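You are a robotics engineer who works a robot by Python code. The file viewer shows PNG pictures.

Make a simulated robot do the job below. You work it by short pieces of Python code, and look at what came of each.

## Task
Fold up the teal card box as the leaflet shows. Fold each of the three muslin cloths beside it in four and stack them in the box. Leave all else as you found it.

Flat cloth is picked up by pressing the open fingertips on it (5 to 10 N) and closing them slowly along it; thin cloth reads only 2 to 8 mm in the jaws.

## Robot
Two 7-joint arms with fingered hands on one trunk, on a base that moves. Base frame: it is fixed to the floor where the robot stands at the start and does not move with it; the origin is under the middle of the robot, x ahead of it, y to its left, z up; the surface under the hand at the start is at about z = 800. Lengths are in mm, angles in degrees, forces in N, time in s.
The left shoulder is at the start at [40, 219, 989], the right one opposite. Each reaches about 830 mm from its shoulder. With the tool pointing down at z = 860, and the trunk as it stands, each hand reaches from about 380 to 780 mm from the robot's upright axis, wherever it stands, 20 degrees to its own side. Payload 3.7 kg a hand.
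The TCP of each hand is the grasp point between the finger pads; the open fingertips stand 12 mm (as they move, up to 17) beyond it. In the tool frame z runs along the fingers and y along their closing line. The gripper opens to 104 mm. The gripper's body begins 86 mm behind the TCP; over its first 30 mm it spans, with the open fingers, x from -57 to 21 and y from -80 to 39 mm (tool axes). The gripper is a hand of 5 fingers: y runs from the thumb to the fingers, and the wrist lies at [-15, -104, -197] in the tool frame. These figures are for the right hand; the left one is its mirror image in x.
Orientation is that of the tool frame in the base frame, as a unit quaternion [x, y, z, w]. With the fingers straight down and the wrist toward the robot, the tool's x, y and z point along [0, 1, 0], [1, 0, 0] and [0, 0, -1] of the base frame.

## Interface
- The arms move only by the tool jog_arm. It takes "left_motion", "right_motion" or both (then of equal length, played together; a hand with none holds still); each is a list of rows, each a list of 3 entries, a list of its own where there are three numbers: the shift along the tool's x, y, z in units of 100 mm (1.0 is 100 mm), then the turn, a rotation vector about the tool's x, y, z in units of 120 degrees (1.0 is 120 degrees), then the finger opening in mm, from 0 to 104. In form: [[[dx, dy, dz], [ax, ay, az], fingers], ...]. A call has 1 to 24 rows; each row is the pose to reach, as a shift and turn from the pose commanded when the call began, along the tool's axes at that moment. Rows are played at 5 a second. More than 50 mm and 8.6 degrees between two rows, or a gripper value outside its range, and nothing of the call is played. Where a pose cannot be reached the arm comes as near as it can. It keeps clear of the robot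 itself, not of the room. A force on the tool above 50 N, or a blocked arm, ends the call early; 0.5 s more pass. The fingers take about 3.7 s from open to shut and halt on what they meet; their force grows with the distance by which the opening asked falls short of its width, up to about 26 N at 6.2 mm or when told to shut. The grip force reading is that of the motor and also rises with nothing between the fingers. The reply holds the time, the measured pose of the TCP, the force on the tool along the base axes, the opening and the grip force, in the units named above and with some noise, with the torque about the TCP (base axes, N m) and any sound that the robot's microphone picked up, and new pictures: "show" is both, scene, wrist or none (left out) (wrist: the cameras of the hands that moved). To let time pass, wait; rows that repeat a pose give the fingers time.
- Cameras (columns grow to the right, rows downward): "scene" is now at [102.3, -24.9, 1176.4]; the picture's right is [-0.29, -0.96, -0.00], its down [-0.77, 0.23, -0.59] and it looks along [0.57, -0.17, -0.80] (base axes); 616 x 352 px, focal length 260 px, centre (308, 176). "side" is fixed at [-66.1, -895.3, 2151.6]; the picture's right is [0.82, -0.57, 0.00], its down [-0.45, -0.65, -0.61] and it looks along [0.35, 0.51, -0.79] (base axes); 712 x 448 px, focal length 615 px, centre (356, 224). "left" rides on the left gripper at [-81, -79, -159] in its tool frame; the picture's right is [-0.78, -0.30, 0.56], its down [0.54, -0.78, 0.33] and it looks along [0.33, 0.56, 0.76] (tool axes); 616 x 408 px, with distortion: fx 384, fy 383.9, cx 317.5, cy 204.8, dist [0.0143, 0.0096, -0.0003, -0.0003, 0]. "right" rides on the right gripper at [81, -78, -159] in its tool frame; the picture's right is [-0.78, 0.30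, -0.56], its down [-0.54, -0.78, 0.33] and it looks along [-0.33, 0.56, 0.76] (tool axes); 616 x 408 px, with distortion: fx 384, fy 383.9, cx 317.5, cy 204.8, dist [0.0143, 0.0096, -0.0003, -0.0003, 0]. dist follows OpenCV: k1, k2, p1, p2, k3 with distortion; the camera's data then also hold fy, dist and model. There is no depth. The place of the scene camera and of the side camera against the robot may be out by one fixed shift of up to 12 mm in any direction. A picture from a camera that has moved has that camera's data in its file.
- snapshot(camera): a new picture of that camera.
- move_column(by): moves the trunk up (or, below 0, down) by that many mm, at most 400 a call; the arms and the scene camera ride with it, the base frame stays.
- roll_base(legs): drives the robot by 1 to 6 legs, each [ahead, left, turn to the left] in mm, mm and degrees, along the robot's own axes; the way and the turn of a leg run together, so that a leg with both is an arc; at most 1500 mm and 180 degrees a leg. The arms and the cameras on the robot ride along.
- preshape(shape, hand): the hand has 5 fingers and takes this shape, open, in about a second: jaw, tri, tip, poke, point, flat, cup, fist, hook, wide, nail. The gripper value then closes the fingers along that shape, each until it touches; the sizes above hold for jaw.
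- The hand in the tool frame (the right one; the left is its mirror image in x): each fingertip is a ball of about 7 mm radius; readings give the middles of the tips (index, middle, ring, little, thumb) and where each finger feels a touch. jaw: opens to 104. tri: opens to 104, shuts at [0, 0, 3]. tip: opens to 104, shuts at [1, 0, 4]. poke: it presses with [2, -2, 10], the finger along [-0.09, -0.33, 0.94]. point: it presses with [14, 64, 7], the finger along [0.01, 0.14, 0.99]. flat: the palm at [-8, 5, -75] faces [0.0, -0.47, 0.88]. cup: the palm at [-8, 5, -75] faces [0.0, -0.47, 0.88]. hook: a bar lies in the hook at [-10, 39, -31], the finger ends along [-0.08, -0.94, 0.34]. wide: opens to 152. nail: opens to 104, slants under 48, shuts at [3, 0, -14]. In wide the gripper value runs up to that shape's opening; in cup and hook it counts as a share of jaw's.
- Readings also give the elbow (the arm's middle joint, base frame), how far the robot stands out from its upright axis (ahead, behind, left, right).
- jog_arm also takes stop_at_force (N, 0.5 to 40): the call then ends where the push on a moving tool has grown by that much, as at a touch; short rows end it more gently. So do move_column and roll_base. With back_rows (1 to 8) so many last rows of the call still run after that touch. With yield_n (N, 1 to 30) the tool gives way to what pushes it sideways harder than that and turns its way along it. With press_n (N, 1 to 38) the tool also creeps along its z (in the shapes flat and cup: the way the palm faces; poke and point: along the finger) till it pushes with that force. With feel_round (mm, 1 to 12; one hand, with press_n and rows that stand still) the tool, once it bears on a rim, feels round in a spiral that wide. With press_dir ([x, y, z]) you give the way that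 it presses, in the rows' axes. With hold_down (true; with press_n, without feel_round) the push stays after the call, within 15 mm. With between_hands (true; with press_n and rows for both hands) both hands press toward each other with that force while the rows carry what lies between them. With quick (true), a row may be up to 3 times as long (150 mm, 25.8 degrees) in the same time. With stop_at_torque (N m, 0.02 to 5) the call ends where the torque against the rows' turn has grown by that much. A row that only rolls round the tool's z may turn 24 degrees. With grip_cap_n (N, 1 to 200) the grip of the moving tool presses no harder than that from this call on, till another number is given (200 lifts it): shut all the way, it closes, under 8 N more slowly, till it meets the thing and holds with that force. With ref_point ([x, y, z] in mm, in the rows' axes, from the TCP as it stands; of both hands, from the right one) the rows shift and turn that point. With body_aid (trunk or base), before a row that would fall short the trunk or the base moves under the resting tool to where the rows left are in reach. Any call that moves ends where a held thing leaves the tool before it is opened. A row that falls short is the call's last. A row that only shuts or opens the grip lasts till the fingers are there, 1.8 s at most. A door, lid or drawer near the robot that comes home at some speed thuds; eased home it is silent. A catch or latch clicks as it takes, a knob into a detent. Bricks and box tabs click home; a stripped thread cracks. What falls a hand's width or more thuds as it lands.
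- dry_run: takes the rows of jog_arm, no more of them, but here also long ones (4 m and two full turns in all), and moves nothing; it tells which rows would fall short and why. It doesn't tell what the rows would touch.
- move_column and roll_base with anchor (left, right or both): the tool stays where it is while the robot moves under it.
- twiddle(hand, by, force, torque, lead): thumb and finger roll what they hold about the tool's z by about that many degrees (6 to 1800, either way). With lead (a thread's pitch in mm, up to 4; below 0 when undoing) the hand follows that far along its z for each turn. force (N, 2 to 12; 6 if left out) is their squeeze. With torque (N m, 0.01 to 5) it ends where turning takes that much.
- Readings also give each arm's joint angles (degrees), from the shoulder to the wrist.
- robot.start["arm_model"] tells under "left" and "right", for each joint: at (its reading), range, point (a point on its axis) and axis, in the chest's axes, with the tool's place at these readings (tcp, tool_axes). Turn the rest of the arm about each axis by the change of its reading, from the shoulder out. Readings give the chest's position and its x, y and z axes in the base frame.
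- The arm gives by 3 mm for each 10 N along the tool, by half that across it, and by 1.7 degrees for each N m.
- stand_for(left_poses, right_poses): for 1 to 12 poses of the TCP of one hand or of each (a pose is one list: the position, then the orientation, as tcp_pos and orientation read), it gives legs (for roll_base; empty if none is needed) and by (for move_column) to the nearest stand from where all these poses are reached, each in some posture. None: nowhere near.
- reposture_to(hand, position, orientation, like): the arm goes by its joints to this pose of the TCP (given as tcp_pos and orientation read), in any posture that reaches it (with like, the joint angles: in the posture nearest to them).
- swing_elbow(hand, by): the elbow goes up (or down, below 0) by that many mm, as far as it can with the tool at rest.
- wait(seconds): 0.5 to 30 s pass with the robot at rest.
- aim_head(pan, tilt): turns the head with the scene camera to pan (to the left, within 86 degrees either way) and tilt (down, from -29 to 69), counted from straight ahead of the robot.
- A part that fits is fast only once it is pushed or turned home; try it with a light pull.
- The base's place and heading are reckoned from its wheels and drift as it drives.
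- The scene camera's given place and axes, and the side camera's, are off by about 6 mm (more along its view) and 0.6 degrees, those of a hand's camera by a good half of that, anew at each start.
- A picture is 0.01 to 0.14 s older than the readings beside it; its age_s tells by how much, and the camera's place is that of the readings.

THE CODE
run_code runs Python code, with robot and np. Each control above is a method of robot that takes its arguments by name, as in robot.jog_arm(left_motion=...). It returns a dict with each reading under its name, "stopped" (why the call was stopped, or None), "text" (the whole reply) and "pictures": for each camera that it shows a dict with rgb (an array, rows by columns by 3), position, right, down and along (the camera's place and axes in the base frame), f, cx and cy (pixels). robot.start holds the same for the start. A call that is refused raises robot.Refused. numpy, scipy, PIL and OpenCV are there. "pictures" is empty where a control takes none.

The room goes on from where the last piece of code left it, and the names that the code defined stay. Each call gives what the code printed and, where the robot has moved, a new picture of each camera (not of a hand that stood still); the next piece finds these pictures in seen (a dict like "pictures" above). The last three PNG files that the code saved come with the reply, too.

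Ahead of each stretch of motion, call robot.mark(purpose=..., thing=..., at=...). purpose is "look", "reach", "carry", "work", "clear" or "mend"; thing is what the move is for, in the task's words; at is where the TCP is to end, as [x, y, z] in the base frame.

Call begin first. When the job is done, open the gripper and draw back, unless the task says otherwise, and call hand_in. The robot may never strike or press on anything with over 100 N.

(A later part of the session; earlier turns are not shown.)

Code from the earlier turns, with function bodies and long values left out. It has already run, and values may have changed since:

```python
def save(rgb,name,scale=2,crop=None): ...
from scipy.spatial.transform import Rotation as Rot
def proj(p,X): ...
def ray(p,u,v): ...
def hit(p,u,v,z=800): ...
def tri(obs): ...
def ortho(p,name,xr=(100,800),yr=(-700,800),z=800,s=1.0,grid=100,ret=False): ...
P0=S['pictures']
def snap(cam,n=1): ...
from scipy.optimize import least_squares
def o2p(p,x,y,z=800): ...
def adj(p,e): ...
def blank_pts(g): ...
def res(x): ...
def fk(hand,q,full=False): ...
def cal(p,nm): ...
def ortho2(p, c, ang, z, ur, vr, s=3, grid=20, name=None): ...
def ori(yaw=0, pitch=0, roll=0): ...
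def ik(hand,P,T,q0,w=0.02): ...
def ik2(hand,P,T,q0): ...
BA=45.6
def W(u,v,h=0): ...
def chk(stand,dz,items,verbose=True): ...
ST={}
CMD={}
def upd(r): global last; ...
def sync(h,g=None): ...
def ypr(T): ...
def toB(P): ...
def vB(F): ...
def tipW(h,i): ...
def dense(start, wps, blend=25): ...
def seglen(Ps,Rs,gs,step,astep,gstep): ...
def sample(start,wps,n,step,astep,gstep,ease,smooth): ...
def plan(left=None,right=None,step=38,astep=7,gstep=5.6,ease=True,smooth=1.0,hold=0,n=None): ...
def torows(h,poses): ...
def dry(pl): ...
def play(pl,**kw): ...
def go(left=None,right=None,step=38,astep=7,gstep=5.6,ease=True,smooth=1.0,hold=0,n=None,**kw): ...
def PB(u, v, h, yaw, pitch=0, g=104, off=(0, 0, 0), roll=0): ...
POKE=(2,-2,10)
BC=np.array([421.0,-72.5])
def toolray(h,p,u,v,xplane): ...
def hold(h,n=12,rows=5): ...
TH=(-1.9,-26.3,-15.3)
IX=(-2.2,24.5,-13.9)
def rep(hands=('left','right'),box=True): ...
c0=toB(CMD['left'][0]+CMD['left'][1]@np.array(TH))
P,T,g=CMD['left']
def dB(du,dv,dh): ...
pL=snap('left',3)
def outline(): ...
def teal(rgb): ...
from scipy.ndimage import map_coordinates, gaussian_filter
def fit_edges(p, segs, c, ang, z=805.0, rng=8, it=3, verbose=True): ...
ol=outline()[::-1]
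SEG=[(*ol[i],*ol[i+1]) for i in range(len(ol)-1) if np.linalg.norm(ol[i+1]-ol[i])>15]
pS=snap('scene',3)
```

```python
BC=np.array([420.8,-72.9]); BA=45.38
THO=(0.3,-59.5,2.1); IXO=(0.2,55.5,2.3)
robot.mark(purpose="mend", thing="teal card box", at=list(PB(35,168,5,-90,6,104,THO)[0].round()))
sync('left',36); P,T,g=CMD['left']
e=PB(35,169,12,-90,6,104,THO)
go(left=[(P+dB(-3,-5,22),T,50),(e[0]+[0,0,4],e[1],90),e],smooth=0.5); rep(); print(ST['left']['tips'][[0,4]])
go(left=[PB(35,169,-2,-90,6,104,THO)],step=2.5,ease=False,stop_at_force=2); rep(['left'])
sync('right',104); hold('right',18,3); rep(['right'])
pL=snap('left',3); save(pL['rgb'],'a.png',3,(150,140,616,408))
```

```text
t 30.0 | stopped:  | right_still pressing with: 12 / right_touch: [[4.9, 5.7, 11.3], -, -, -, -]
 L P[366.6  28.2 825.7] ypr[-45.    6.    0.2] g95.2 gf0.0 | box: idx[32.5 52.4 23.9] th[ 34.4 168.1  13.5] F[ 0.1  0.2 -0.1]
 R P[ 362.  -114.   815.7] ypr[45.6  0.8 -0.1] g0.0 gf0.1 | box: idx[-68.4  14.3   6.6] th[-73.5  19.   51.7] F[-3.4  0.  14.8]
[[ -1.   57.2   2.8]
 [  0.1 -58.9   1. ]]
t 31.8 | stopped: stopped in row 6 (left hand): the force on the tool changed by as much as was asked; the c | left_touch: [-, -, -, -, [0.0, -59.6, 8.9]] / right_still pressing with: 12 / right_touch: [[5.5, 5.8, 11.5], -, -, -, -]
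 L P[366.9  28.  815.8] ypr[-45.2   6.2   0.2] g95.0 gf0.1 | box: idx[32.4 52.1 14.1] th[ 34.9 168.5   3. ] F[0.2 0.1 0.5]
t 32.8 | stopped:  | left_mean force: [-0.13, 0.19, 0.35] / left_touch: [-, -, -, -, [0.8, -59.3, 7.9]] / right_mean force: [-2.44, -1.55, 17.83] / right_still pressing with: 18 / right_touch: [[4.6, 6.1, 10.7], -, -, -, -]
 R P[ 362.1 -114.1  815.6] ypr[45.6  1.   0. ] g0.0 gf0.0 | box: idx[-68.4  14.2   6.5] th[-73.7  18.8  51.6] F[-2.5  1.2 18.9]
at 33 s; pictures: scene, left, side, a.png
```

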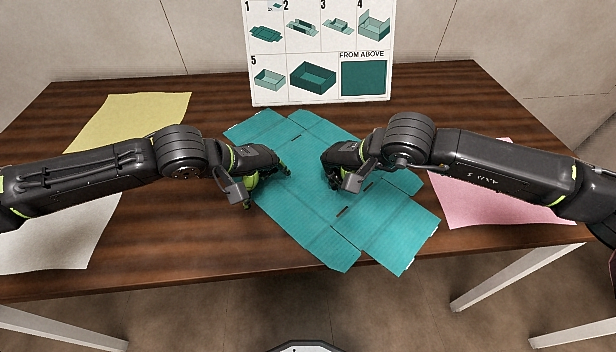

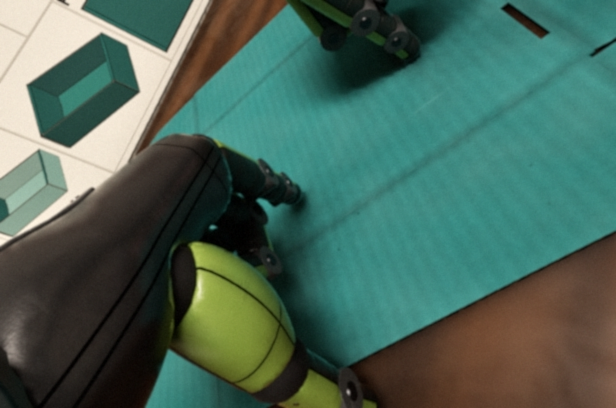

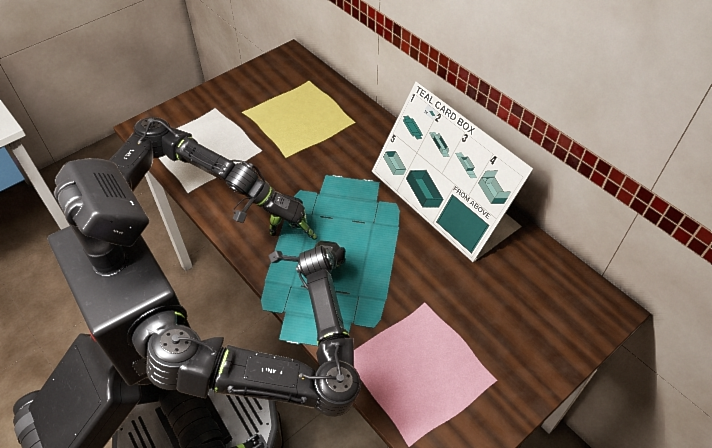

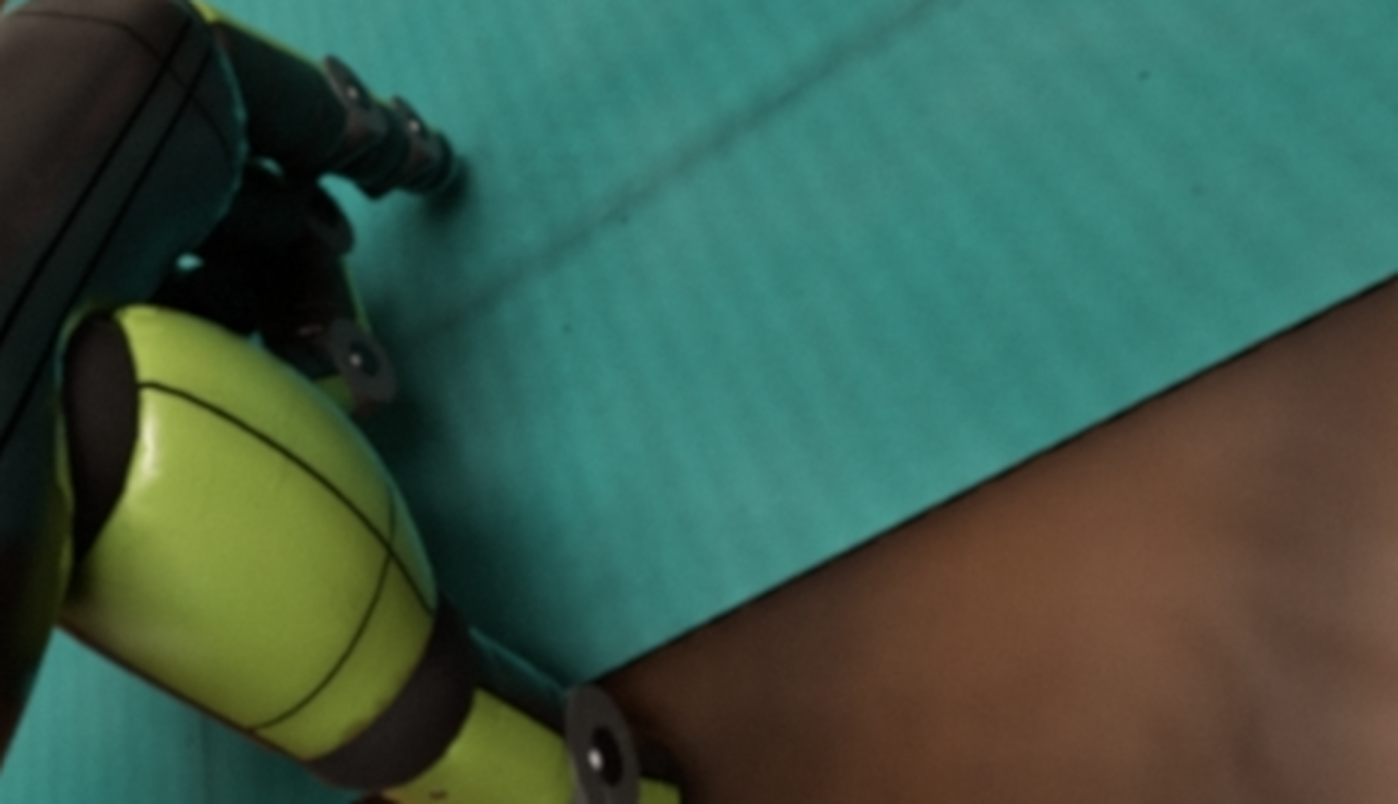

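```python
robot.mark(purpose="work", thing="teal card box", at=list(PB(35,158,3,-90,6,104,THO)[0].round()))
sync('left',104); P,T,g=CMD['left']
go(left=[(P+dB(0,-9,-0.2),T,104)],step=2,ease=False,smooth=0); rep(['left']); print(ST['left']['tips'][4])
for k in range(4):
    if vB(ST['left']['F'])[1]>4.3: break
    P,T,g=CMD['left']; go(left=[(P+dB(0,-1.3,0),T,104)],n=1); rep(['left']); print(ST['left']['tips'][4])
```

```text
t 34.2 | stopped:  | left_touch: [-, -, -, -, [-3.6, -60.2, 7.9]] / right_still pressing with: 18 / right_touch: [[5.1, 5.8, 11.1], -, -, -, -]
 L P[372.2  22.8 815.7] ypr[-45.2   6.    0.2] g92.5 gf0.0 | box: idx[32.5 44.6 13.9] th[ 33.4 158.2   2.2] F[-0.2  0.8  1.9]
[ -1.1 -57.    2.5]
t 34.9 | stopped:  | left_touch: [-, -, -, -, [-2.0, -55.3, 7.2]] / right_still pressing with: 18 / right_touch: [[4.8, 6.3, 10.8], -, -, -, -]
 L P[373.5  22.1 815.9] ypr[-45.    6.    0.2] g92.1 gf0.1 | box: idx[33.  43.2 14.1] th[ 34.3 156.6   3.9] F[-0.3  2.1  0.8]
[ -0.5 -56.6   1. ]
t 35.6 | stopped:  | left_touch: [-, -, -, -, [-1.3, -54.0, 7.4]] / right_still pressing with: 18 / right_touch: [[4.6, 5.8, 10.6], -, -, -, -]
 L P[373.7  21.2 815.8] ypr[-45.    6.    0.2] g91.8 gf0.0 | box: idx[32.5 42.5 14. ] th[ 33.8 155.8   3.8] F[-0.1  2.3  1. ]
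[ -0.5 -56.6   1. ]
t 36.1 | stopped:  | left_touch: [-, -, -, -, [0.6, -54.1, 5.4]] / right_still pressing with: 18 / right_touch: [[5.3, 5.8, 11.0], -, -, -, -]
 L P[374.2  20.5 815.8] ypr[-45.    6.    0.2] g91.8 gf0.1 | box: idx[32.3 41.6 14. ] th[ 34.7 155.2   3.4] F[0.1 3.7 1.3]
[  0.5 -56.9   1.4]
t 36.6 | stopped:  | left_touch: [-, -, -, -, [-0.2, -54.1, 7.1]] / right_still pressing with: 18 / right_touch: [[4.6, 6.0, 10.5], -, -, -, -]
 L P[375.4  19.6 816. ] ypr[-45.    5.9   0.2] g91.8 gf0.0 | box: idx[32.5 40.1 14.1] th[ 32.6 155.    3.5] F[-0.   3.9  2.2]
[ -1.8 -58.2   1.5]
at 37 s; pictures: scene, left, side
```

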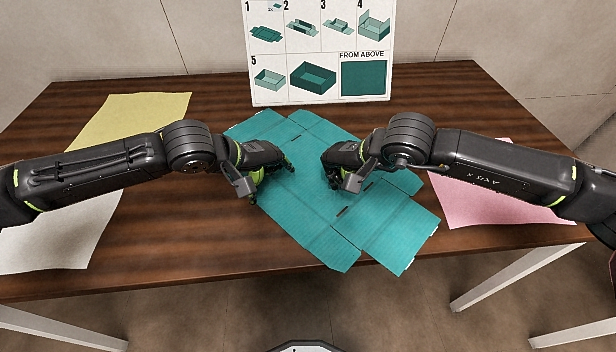

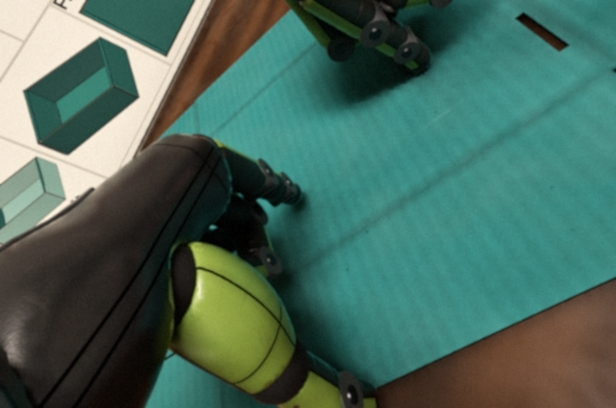

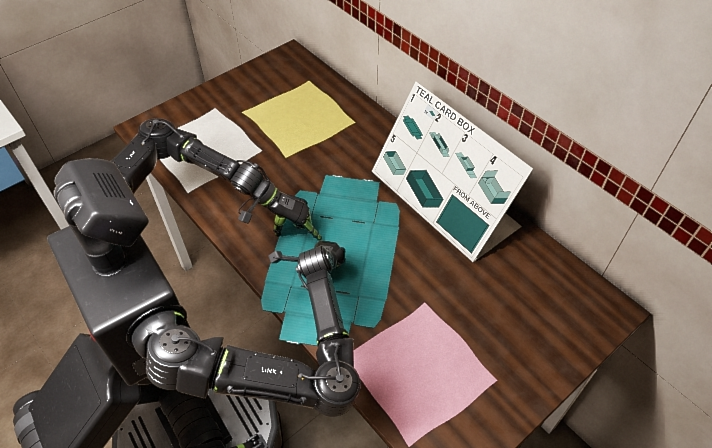

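```python
pL0=snap('left',3)
P,T,g=CMD['left']; go(left=[(P+dB(0,-1.2,1.5),T,104),(P+dB(0,-1.6,4.5),T,104)],n=3,ease=False,smooth=0); rep(['left']); print(ST['left']['tips'][4])
pL=snap('left',3); save(pL['rgb'],'a.png',3,(250,140,616,408))
```

```text
t 40.2 | stopped:  | right_still pressing with: 18 / right_touch: [[5.3, 5.7, 10.4], -, -, -, -]
 L P[378.   17.8 819.7] ypr[-45.    6.    0.2] g99.8 gf0.0 | box: idx[33.1 37.  17.9] th[ 34.8 153.    8. ] F[-0.2  0.1  0. ]
[ -0.1 -59.2   0.5]
at 40 s; pictures: scene, left, side, a.png
```

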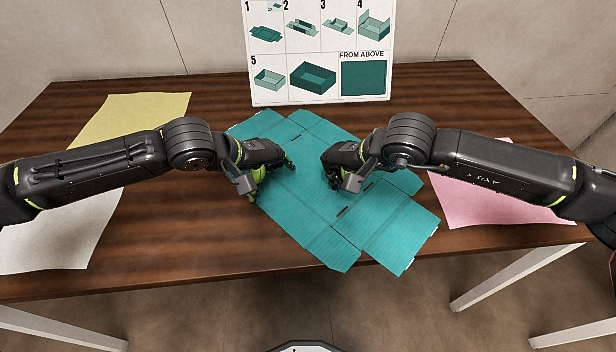

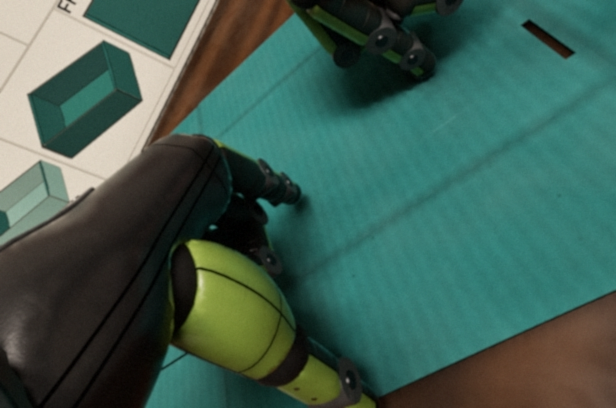

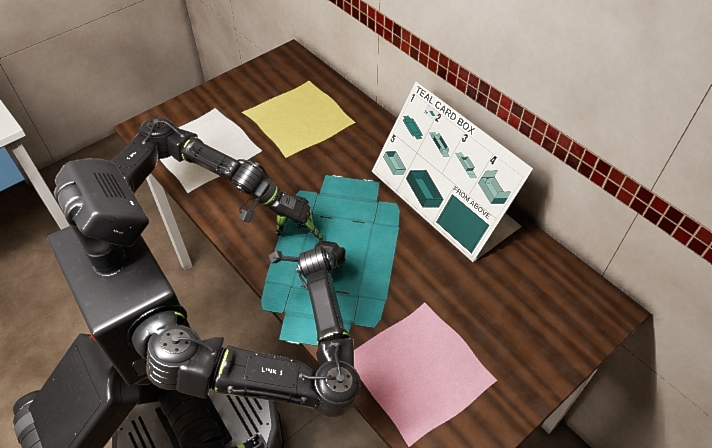

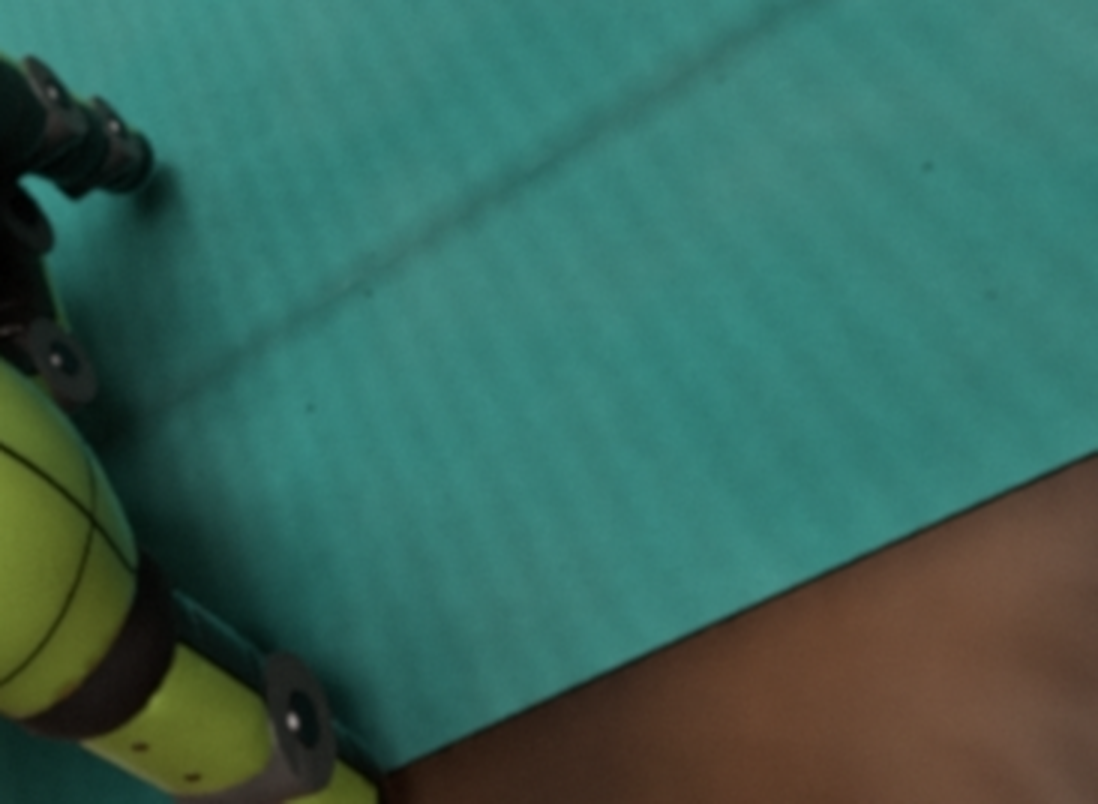

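```python
pS=snap('scene',1); c,a=fit_edges(cal(pS,'scene'),SEG,BC,BA); BC,BA=c,a
ortho(cal(pS,'scene'),'a.png',xr=(100,480),yr=(-420,420),z=802.5,s=1.8,grid=50)
QR=np.array([71.5,42.2,-78.2,113.8,60.3,-60.3,28.0]); QL=ST['left']['q'].copy()
print(fk('right',QR)[0],fk('right',ST['right']['q'])[0])
def chk2(stand,dz,items,c,ang,verbose=False):
    x,y,hd=stand; Rz=Rot.from_euler('z',hd,degrees=True).as_matrix(); out=[]; ca,sa=np.cos(np.radians(ang)),np.sin(np.radians(ang))
    for hand,nm,(u,v,h),yaw,pitch,off in items:
        T=ori(ang+yaw,pitch); Pw=np.array([c[0]+ca*u-sa*v,c[1]+sa*u+ca*v,805+h])-T@np.array(off,float)
        q,e=ik2(hand,Rz.T@(Pw-np.array([x,y,988.3+dz])),Rz.T@T,QL if hand=='left' else QR); out.append(e)
        if verbose: print(f'  {hand:5s} {nm:10s}',q.round(0),round(e,1),'elbow',(Rz@fk(hand,q,True)[2][3]+[x,y,988+dz]).round(0))
    return np.array(out)
IT=[('left','hookN',(70,150,-12),-110,25,TH),('left','tilt',(70,60,175),-110,10,TH),('left','overN',(70,40,50),-110,0,TH),('left','hookF',(70,-165,8),-110,-5,IX),
('right','holdF',(-80,-115,0),-20,0,POKE),('right','holdB',(-70,0,0),-30,0,POKE),('left','holdB',(70,0,0),-150,0,POKE),
('left','earN',(180,110,30),-130,0,TH),('left','earF',(180,-110,30),-130,0,IX),('right','earN',(-180,110,30),-50,0,TH),('right','earF',(-180,-110,30),-50,0,IX),
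('left','endhook',(265,72,-12),-180,25,TH),('left','endtop',(125,0,130),-180,0,TH),('left','pinch',(120,0,20),-180,0,(0,0,0)),
('right','endhook',(-265,72,-12),0,25,TH),('right','endtop',(-125,0,130),0,0,TH),('right','pinch',(-120,0,20),0,0,(0,0,0))]
print([i[1] for i in IT])
for st in [(-250,0,0),(-290,0,0),(-330,0,0),(-290,-45,0),(-290,-45,4.5)]:
    print(st,chk2(st,80,IT,(245,0),94.5).round(0))
chk2((-290,-45,4.5),80,IT,(245,0),94.5,True);
```

```text
fit [420.8 -72.8] 45.42 n 165 res 0.41
[ 460.7  -62.6 -249.6] [ 458.7  -64.  -251. ]
['hookN', 'tilt', 'overN', 'hookF', 'holdF', 'holdB', 'holdB', 'earN', 'earF', 'earN', 'earF', 'endhook', 'endtop', 'pinch', 'endhook', 'endtop', 'pinch']
(-250, 0, 0) [5. 0. 0. 0. 0. 0. 0. 0. 0. 0. 0. 0. 0. 0. 0. 0. 0.]
(-290, 0, 0) [0. 0. 0. 0. 0. 0. 0. 0. 0. 0. 0. 0. 0. 0. 0. 0. 0.]
(-330, 0, 0) [ 0.  0.  0.  0. 27.  0.  0.  0.  0.  0.  0.  0.  0.  0.  0.  0.  0.]
(-290, -45, 0) [0. 0. 0. 0. 4. 0. 0. 0. 0. 0. 0. 0. 0. 0. 0. 0. 0.]
(-290, -45, 4.5) [0. 0. 0. 0. 0. 0. 0. 0. 0. 0. 0. 0. 0. 0. 0. 0. 0.]
  left  hookN      [ 43.  44. -76. 135.  -4. -71.  70.] 0.0 elbow [-116.  398.  897.]
  left  tilt       [ 89.  38. -74. 115.  57. -78.  57.] 0.0 elbow [ -21.  376. 1072.]
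  left  overN      [ 78.  34. -81. 105.  52. -71.  53.] 0.0 elbow [ -14.  359. 1015.]
  left  hookF      [ 79.  13. -79.  48.  68. -58.  16.] 0.0 elbow [  35.  255. 1014.]
  right holdF      [ 77.   9. -58.  32.  88. -71. -57.] 0.0 elbow [  77. -269. 1006.]
  right holdB      [ 71.  34. -73.  88.  81. -59. -11.] 0.0 elbow [  40. -399.  987.]
  left  holdB      [ 74.  35. -76.  89.  83. -57. -10.] 0.0 elbow [-21. 363. 997.]
  left  earN       [ 74.  60. -81. 119.  67. -55.  23.] 0.0 elbow [-121.  455. 1024.]
  left  earF       [ 74.  38. -71.  69.  84. -58. -14.] 0.0 elbow [ -30.  377. 1004.]
  right earN       [ 70.  59. -77. 120.  65. -57.  24.] 0.0 elbow [ -43. -507. 1012.]
  right earF       [ 73.  37. -69.  70.  81. -59. -12.] 0.0 elbow [  33. -417.  998.]
  left  endhook    [ 48.  54. -50.  76. 129. -76. -86.] 0.1 elbow [-134.  437.  945.]
  left  endtop     [ 82.  30. -66.  72. 105. -83. -49.] 0.0 elbow [   0.  344. 1038.]
  left  pinch      [ 80.  35. -81.  73. 112. -69. -59.] 0.1 elbow [ -16.  365. 1023.]
  right endhook    [ 48.  55. -52.  78. 130. -75. -85.] 0.0 elbow [ -62. -498.  948.]
  right endtop     [ 79.  29. -61.  73. 102. -85. -48.] 0.0 elbow [  58. -378. 1025.]
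  right pinch      [ 76.  34. -75.  73. 108. -72. -57.] 0.0 elbow [  45. -401. 1010.]
at 40 s; pictures: a.png
```

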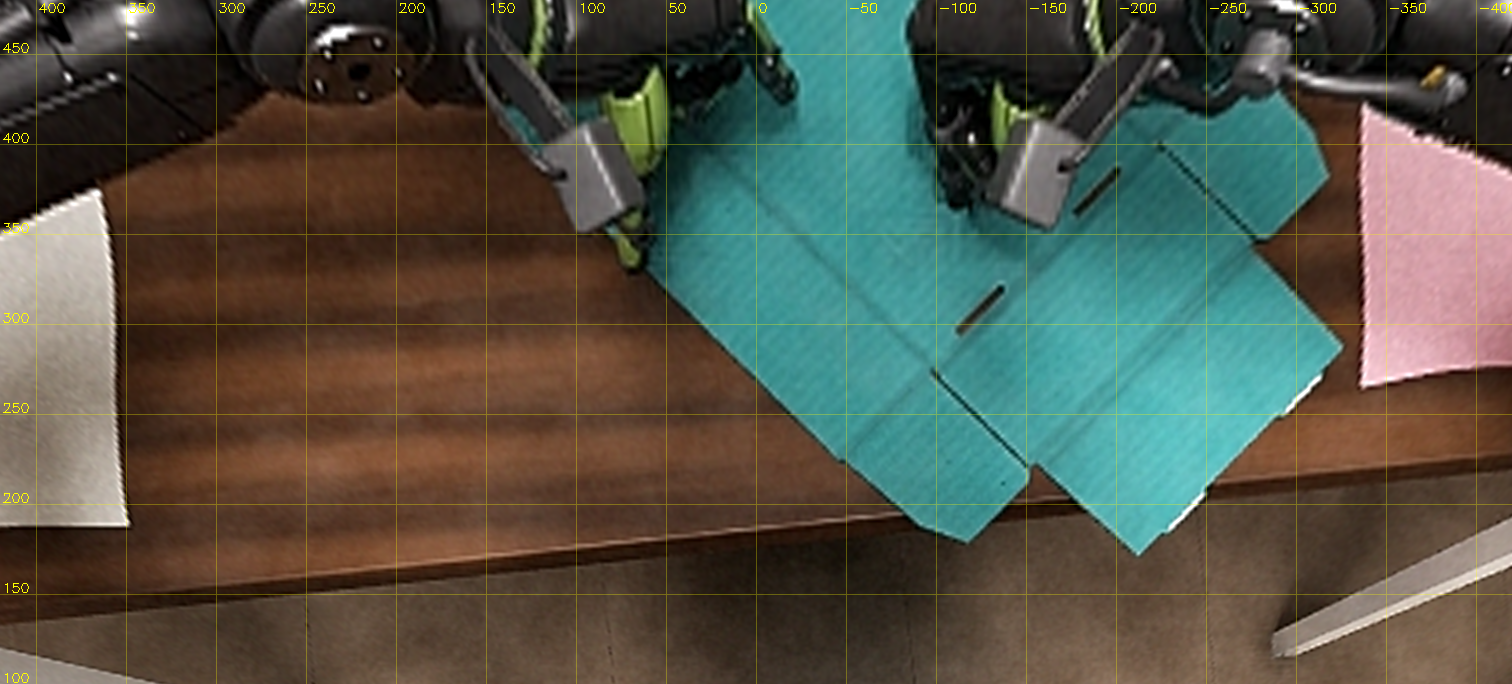

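```python
for st in [(-270,-50,5.5),(-285,-50,5.5)]:
  print(st,chk2(st,80,IT,(244,0),95.5).round(0))
  for yaw0,u0,v0 in [(0,10,-20),(10,10,-10),(20,0,0),(-10,20,-28)]:
    it=[('left','d',(u0,v0,-6),yaw0-45.4,0,(0,0,0))]
    print('  ',yaw0,[chk2(st,80,it,c_,a_)[0].round(0) for c_,a_ in(((420.8,-72.8),45.4),((332,-18),70.5),((244,0),95.5))])
chk2((-275,-50,5.5),80,[('left','d',(0,0,-6),20-45.4,0,(0,0,0))],(420.8,-72.8),45.4,True);chk2((-275,-50,5.5),80,[('left','d',(0,0,-6),20-45.4,0,(0,0,0))],(244,0),95.5,True)
chk2((-275,-50,5.5),80,[('left','d',(10,-20,-6),0-45.4,0,(0,0,0))],(420.8,-72.8),45.4,True);chk2((-275,-50,5.5),80,[('left','d',(10,-20,-6),0-45.4,0,(0,0,0))],(244,0),95.5,True)
```

```text
(-270, -50, 5.5) [0. 0. 0. 0. 0. 0. 0. 0. 0. 0. 0. 0. 0. 0. 0. 0. 0.]
   0 [np.float64(23.0), np.float64(0.0), np.float64(0.0)]
   10 [np.float64(21.0), np.float64(0.0), np.float64(0.0)]
   20 [np.float64(20.0), np.float64(0.0), np.float64(0.0)]
   -10 [np.float64(29.0), np.float64(0.0), np.float64(0.0)]
(-285, -50, 5.5) [0. 0. 0. 0. 0. 0. 0. 0. 0. 0. 0. 0. 0. 0. 0. 0. 0.]
   0 [np.float64(33.0), np.float64(0.0), np.float64(0.0)]
   10 [np.float64(31.0), np.float64(0.0), np.float64(0.0)]
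   20 [np.float64(29.0), np.float64(0.0), np.float64(0.0)]
   -10 [np.float64(40.0), np.float64(0.0), np.float64(0.0)]
  left  d          [ 82. -19. -90.  22.  50. -60.  66.] 22.9 elbow [  43.   79. 1026.]
  left  d          [  82.   -3.  -93.   68.   57. -111.  132.] 0.0 elbow [  57.  165. 1025.]
  left  d          [ 82. -19. -90.  16.  62. -47.  40.] 26.1 elbow [  43.   79. 1026.]
  left  d          [  75.    3.  -82.   77.   39. -108.  110.] 0.0 elbow [ 48. 201. 987.]
at 40 s; pictures: none, as the robot has not moved
```

```python
print([chk2((-95.4,-46.6,0.2),80,[('left','d',(0,0,-6),-145,0,(0,0,0))],c_,a_,True) for c_,a_ in(((420.8,-72.8),45.4),((430,-30),68),((430,-30),90.2))])
sync('right',104); sync('left',104)
Pr,Tr,_=CMD['right']; Pl,Tl,_=CMD['left']
pl_=plan(left=[(Pl+[0,0,30],Tl,104),PB(0,0,35,-145,0,104)],right=[(Pr+[0,-10,50],Tr,104),(np.array([400,-340,970.]),ori(40),104)])
dry(pl_)
q,e=ik2('right',np.array([440,-340,960.])-np.array(last['chest position']),ori(65),QR); print(q,e)
```

```text
left  d          [ 77.  15. -81.  65. 107. -67. -57.] 0.0 elbow [ 247.  237. 1003.]
  left  d          [ 73.  26. -77.  80.  92. -59. -29.] 0.0 elbow [226. 294. 988.]
  left  d          [ 75.  29. -82.  90.  73. -54.   7.] 0.0 elbow [221. 309. 996.]
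[array([0.]), array([0.]), array([0.])]
dry: right hand would fall short: row 7, 8, 9, 10 (row 7: joint 7 at its end (1 is at the shoulder); short by 15.0 mm and 0.0 degrees; another posture of the arm reaches the last pose; with body_aid the robot looks for a place from which the rows are in reach)
left fingertips at the last pose, as now bent (base frame): [[412.0, -129.0, 837.0], [431.0, -71.0, 887.0], [447.0, -70.0, 895.0], [458.0, -71.0, 902.0], [431.0, -14.0, 839.0]]
right fingertips at the last pose, as now bent (base frame): [[401.0, -336.0, 957.0], [404.0, -348.0, 1008.0], [413.0, -362.0, 1016.0], [419.0, -372.0, 1023.0], [396.0, -336.0, 1002.0]]
[ 79.3  51.9 -54.3  75.4 101.8 -87.3 -41.6] 0.005168662198159919
at 40 s; pictures: scene, side
```

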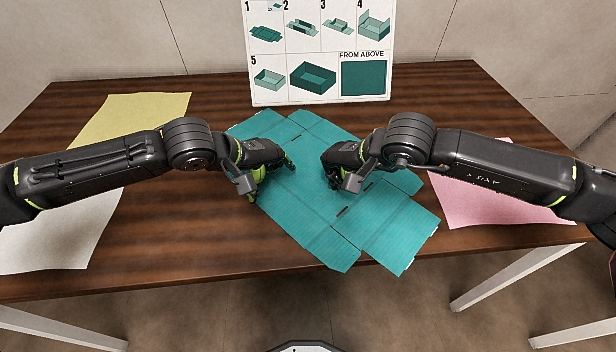

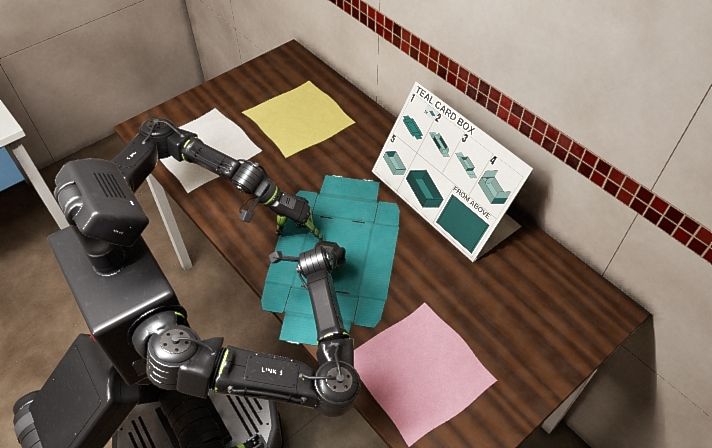

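```python
robot.mark(purpose="reach", thing="teal card box", at=list(W(0,0,25).round()))
go(left=[(Pl+[0,0,30],Tl,104),PB(0,0,25,-145,0,104)],right=[(Pr+[0,-10,50],Tr,104),(np.array([390,-350,960.]),ori(25),104)]); rep()
r=upd(robot.reposture_to(hand='right',position=[450,-350,950],orientation=list(Rot.from_matrix(ori(65)).as_quat()),like=list(q))); sync('right',104); rep(['right']); print(ST['right']['q'])
r=upd(robot.preshape(shape='wide',hand='left')); sync('left',152); rep(['left']); print(ST['left']['tips'])
```

```text
!! right off by 8.6 [ 1.2  1.1 -8.4]
t 43.4 | stopped:  | 
 L P[421.8 -72.8 830. ] ypr[-99.5   0.1  -0.3] g99.6 gf0.1 | box: idx[-46.7 -32.7  22.3] th[49.1 33.4 24.4] F[-0.1 -0.1  0.1]
 R P[ 391.2 -348.9  951.6] ypr[25.  -1.  -0.2] g0.0 gf0.1 | box: idx[-217.6 -170.1  143.7] th[-216.9 -166.4  187.6] F[ 0.1 -0.2  0.1]
t 49.1 | stopped:  | 
 R P[ 450.3 -349.8  949.2] ypr[65.2 -0.1  0.3] g0.0 gf0.0 | box: idx[-178.3 -213.5  141.3] th[-180.7 -210.8  185.2] F[ 0.4  0.2 -0.1]
[ 77.7  50.7 -52.   72.8 100.1 -88.5 -43.8]
t 50.0 | stopped:  | 
 L P[421.9 -73.1 830. ] ypr[-99.5   0.   -0.3] g149.4 gf0.1 | box: idx[-69.2 -42.9  38. ] th[67.5 47.7 39.1] F[-0.2 -0.1  0.1]
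[[ -5.9  81.2 -12.9]
 [ 11.1  81.1 -12.3]
 [ 27.5  76.3 -12.8]
 [ 46.1  71.1 -29. ]
 [ -1.5 -82.8 -14.1]]
at 50 s; pictures: scene, right, left, side
```

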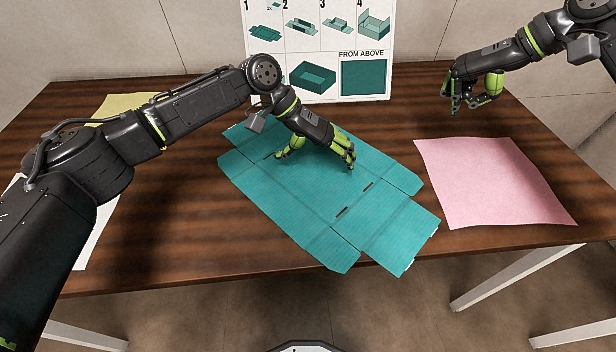

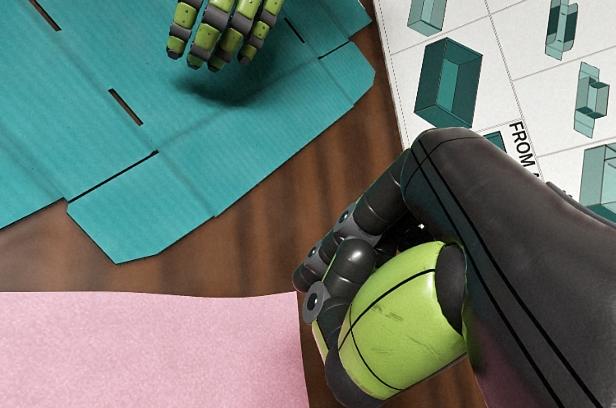

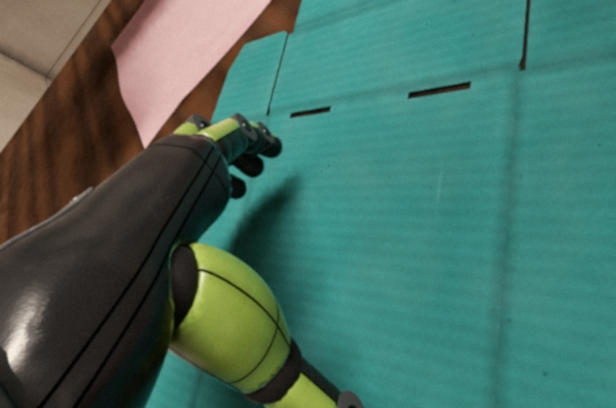

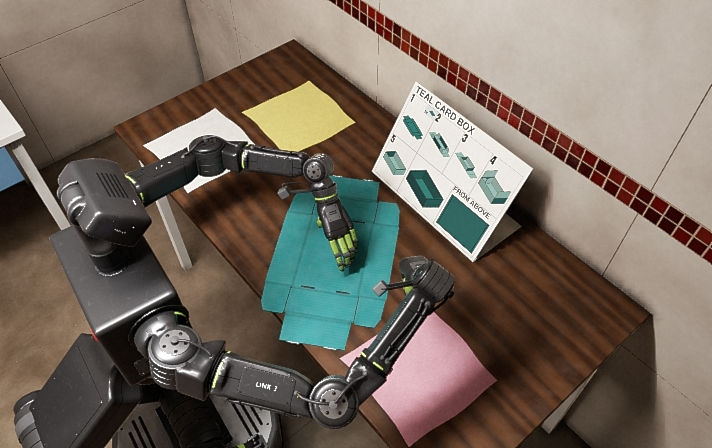

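```python
robot.mark(purpose="carry", thing="teal card box", at=[430,-30,799])
P,T,g=CMD['left']
go(left=[(P+[0,0,-29],T,152)],step=15)
go(left=[CMD['left']],n=1,hold=4,press_n=6); rep(['left'])
P,T,g=CMD['left']
def turned(P,T,c0,c1,da):
    Rz=Rot.from_euler('z',da,degrees=True).as_matrix(); return (np.r_[c1,0]+Rz@(P-np.r_[c0,0]),Rz@T,g)
wp=[turned(P,T,BC,c1,da) for c1,da in(((422,-48),11),((425,-34),22),((428,-30),33),((430,-30),44.8))]
go(left=wp,astep=4,step=15,press_n=6); rep(['left'])
pS=snap('scene',1); ortho2(cal(pS,'scene'),(430,-30),90.2,805,(-300,300),(-185,185),2.2,name='a.png')
c,a=fit_edges(cal(pS,'scene'),SEG,(430,-30),90.2,rng=15,it=4)
```

```text
t 52.1 | stopped:  | left_mean force: [0.08, 0.86, 2.9] / left_touch: [-, [10.3, 88.3, -7.3], -, -, [-0.6, -83.7, -7.4]] / right_mean force: [-0.03, -0.2, 0.04]
 L P[421.7 -73.2 796.3] ypr[-99.5   0.6  -0.1] g152.0 gf0.0 | box: idx[-70.1 -42.8   6. ] th[68.3 46.7  4.7] F[0.9 0.7 5.2]
t 55.2 | stopped:  | left_touch: [-, [7.9, 86.4, -5.7], -, -, [-0.1, -85.4, -7.8]]
 L P[430.9 -31.  797.3] ypr[-55.2   1.    0.6] g152.0 gf0.0 | box: idx[ 15.2 -58.2   8.3] th[ 52.6 105.1   6.1] F[-2.5  0.   6.4]
fit [432.5 -30. ] 90.79 n 6 res 0.24
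at 55 s; pictures: scene, left, side, a.png
```

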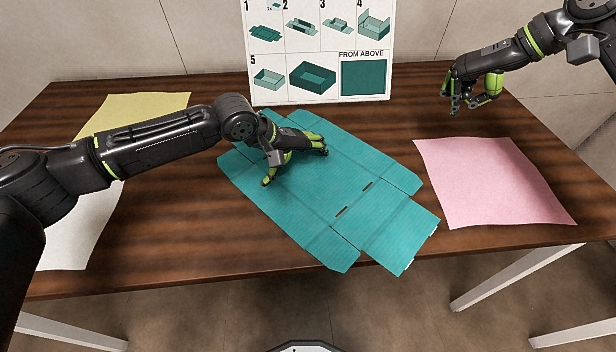

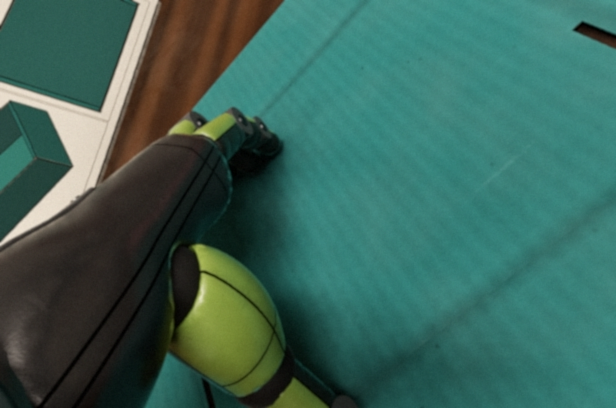

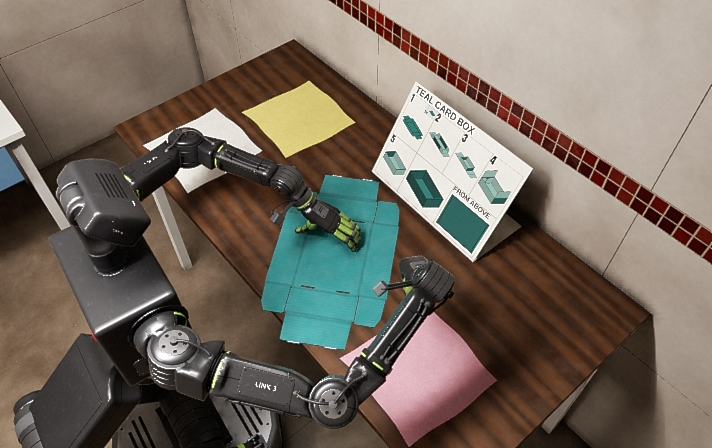

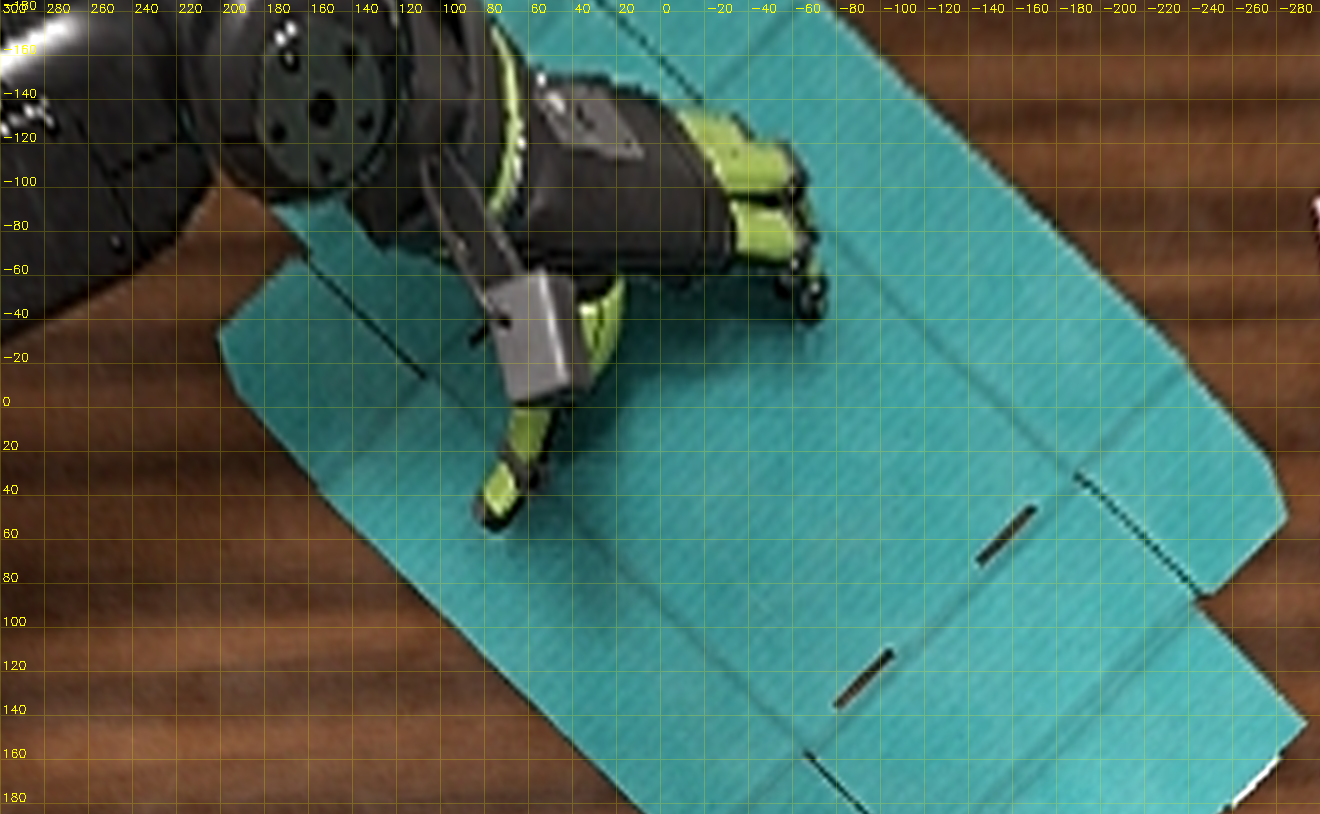

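```python
c,a=fit_edges(cal(pS,'scene'),SEG,BC,BA); BC,BA=c,a
def pivot(c0,a0,c1,a1):
    d=np.array(c1,float)-c0; return (np.array(c1)+c0)/2+np.array([-d[1],d[0]])/(2*np.tan(np.radians(a1-a0)/2))
C1=np.array([244,0.]); A1=95.5
pv=pivot(BC,BA,C1,A1); pb=toB(np.r_[pv,805]); print(pv,pb)
st=(-95.4,-46.6,0.2)
for u0,yw in ((100,-70),(100,-80),(80,-75),(60,-80)):
    print(u0,yw,[chk2(st,80,[('left','p',(u0,-172,4),yw,-8,IX)],c_,a_,True) for c_,a_ in((BC,BA),(C1,A1))])
for yw in(0,20): chk2(st,80,[('right','pv',(pb[0],pb[1],0),yw,0,POKE)],BC,BA,True)
for s in np.linspace(0,1,6):
    Rz=Rot.from_euler('z',s*(A1-BA),degrees=True).as_matrix()[:2,:2]; o=np.array([W(u,v)[:2] for u,v in outline()]); o=(o-pv)@Rz.T+pv; print(round(s,1),o.min(0),o.max(0),o[o[:,1].argmin()],o[o[:,1].argmax()])
```

```text
fit [421.  -72.1] 45.53 n 244 res 0.56
[ 255.1 -226. ] [-226.    10.6    0. ]
  left  p          [ 81. -15. -68.  15.  61. -55.   6.] 17.1 elbow [ 241.   72. 1027.]
  left  p          [ 73.  39. -80. 111.  48. -96.  94.] 0.0 elbow [191. 357. 994.]
100 -70 [array([17.1]), array([0.])]
  left  p          [ 80. -14. -64.  15.  63. -55.  -8.] 20.9 elbow [ 243.   79. 1025.]
  left  p          [ 73.  42. -81. 113.  49. -90.  84.] 0.0 elbow [181. 372. 998.]
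100 -80 [array([20.9]), array([0.])]
  left  p          [ 81. -16. -68.  15.  63. -56.   1.] 13.3 elbow [ 239.   67. 1027.]
  left  p          [ 73.  37. -81. 111.  48. -94.  90.] 0.0 elbow [197. 349. 994.]
80 -75 [array([13.3]), array([0.])]
  left  p          [ 81. -17. -68.  15.  66. -57.  -4.] 10.2 elbow [ 238.   63. 1028.]
  left  p          [ 73.  35. -81. 110.  48. -93.  87.] 0.0 elbow [203. 340. 994.]
60 -80 [array([10.2]), array([0.])]
  right pv         [ 67.  74. -79. 137.  64. -52.  23.] 0.0 elbow [  47. -563. 1031.]
  right pv         [ 67.  72. -77. 130.  86. -51. -11.] 0.0 elbow [  53. -561. 1028.]
0.0 [ 171.5 -324.2] [670.5 180. ] [ 286.7 -324.2] [555.4 180. ]
0.2 [ 160.5 -317.2] [623.1 225.9] [ 303.2 -317.2] [480.4 225.9]
0.4 [ 145.  -307.5] [571.9 258.1] [ 318.3 -307.5] [398.5 258.1]
0.6 [ 128.8 -295.3] [515.1 275.7] [ 331.5 -295.3] [312.3 275.7]
0.8 [ 114.9 -281. ] [451.8 278. ] [ 342.4 -281. ] [224.4 278. ]
1.0 [  73.7 -280.5] [414.3 280.5] [ 189.9 -280.5] [298.1 280.5]
at 55 s; pictures: none, as the robot has not moved
```

```python
MW=(11.1,81.1,-12.3)
for u0,yw in ((95,-85),(95,-90)):
    print(u0,yw,[chk2(st,80,[('left','p',(u0,-172,4),yw,-5,MW)],c_,a_,True) for c_,a_ in((BC,BA),(C1,A1))])
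sync('left',152); Pl,Tl,_=CMD['left']
eL=PB(95,-172,12,-87,-5,152,MW); eR=PB(pb[0],pb[1],8,10,0,104,POKE)
pl_=plan(left=[(Pl+[0,0,22],Tl,152),(eL[0]+[0,0,10],eL[1],152),eL],right=[(eR[0]+[10,-10,40],eR[1],104),eR],smooth=0.6)
dry(pl_); print(len(pl_['left']))
```

```text
left  p          [ 79.   3. -78.  47.  72. -59.   4.] 0.0 elbow [ 255.  171. 1011.]
  left  p          [ 71.  42. -81. 125.  44. -95.  89.] 0.0 elbow [179. 371. 989.]
95 -85 [array([0.]), array([0.])]
  left  p          [ 78.   2. -76.  44.  75. -59.  -6.] 0.0 elbow [ 255.  168. 1010.]
  left  p          [ 70.  45. -81. 127.  44. -92.  84.] 0.0 elbow [168. 383. 991.]
95 -90 [array([0.]), array([0.])]
dry: every row is in reach
left fingertips at the last pose, as now bent (base frame): [[602.0, -136.0, 812.0], [613.0, -121.0, 810.0], [624.0, -112.0, 814.0], [634.0, -95.0, 835.0], [480.0, -23.0, 829.0]]
right fingertips at the last pose, as now bent (base frame): [[256.0, -225.0, 819.0], [264.0, -234.0, 870.0], [275.0, -245.0, 878.0], [284.0, -254.0, 885.0], [252.0, -224.0, 863.0]]
9
at 55 s; pictures: scene, side
```

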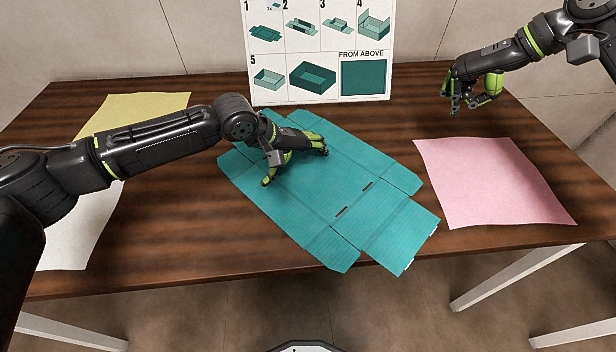

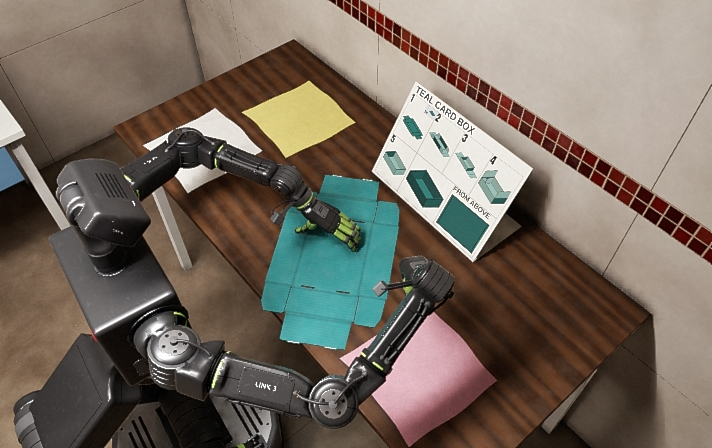

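```python
eL=PB(95,-184,12,-88,-5,152,MW)
robot.mark(purpose="reach", thing="teal card box", at=list(eL[0].round()))
go(left=[(Pl+[0,0,22],Tl,152),(eL[0]+[0,0,10],eL[1],152),eL],right=[(eR[0]+[10,-10,40],eR[1],104),eR],smooth=0.6)
go(right=[PB(pb[0],pb[1],2,10,0,104,POKE)],left=[PB(95,-184,5,-88,-5,152,MW)],step=5); 
hold('right',5,5); rep()
go(left=[CMD['left']],n=1,hold=3,press_n=3); rep(['left']); print(ST['left']['tips'])
```

```text
!! left off by 7.6 [ 0.4  3.1 -6.9]
!! left off by 4.1 [ 1.9  2.1 -3. ]
t 60.1 | stopped:  | left_mean force: [-1.07, 1.62, 5.65] / left_touch: [-, [8.9, 87.6, -6.0], -, -, -] / right_mean force: [0.15, 0.03, 4.81] / right_still pressing with: 5 / right_touch: [[5.1, 3.2, 11.1], -, -, -, -]
 L P[552.9 -84.2 801.7] ypr[-41.7  -4.8   0.2] g152.0 gf0.1 | box: idx[  81.5 -186.9    4.2] th[ 80.  -20.2  19. ] F[0.7 1.  5.1]
 R P[ 258.  -224.9  816.1] ypr[55.5  0.5 -0.2] g0.0 gf0.0 | box: idx[-223.4   11.8    8.5] th[-227.    14.9   52.1] F[-0.5  0.8  5.9]
t 61.4 | stopped:  | left_mean force: [-0.06, 0.96, 4.27] / left_touch: [-, [8.6, 88.2, -7.3], -, -, -] / right_mean force: [-0.91, -0.17, 5.51] / right_still pressing with: 5 / right_touch: [[4.6, 3.3, 11.2], -, -, -, -]
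 L P[552.7 -84.  802.6] ypr[-41.7  -5.2   0.2] g152.0 gf0.1 | box: idx[  81.5 -186.7    4.6] th[ 80.  -20.   20.4] F[0.6 0.5 3.8]
[[ -6.3  83.2 -14.6]
 [ 11.5  83.1 -13.3]
 [ 27.5  84.  -16.8]
 [ 45.9  77.8 -37.5]
 [  0.3 -84.1 -15.3]]
at 61 s; pictures: scene, right, left, side
```

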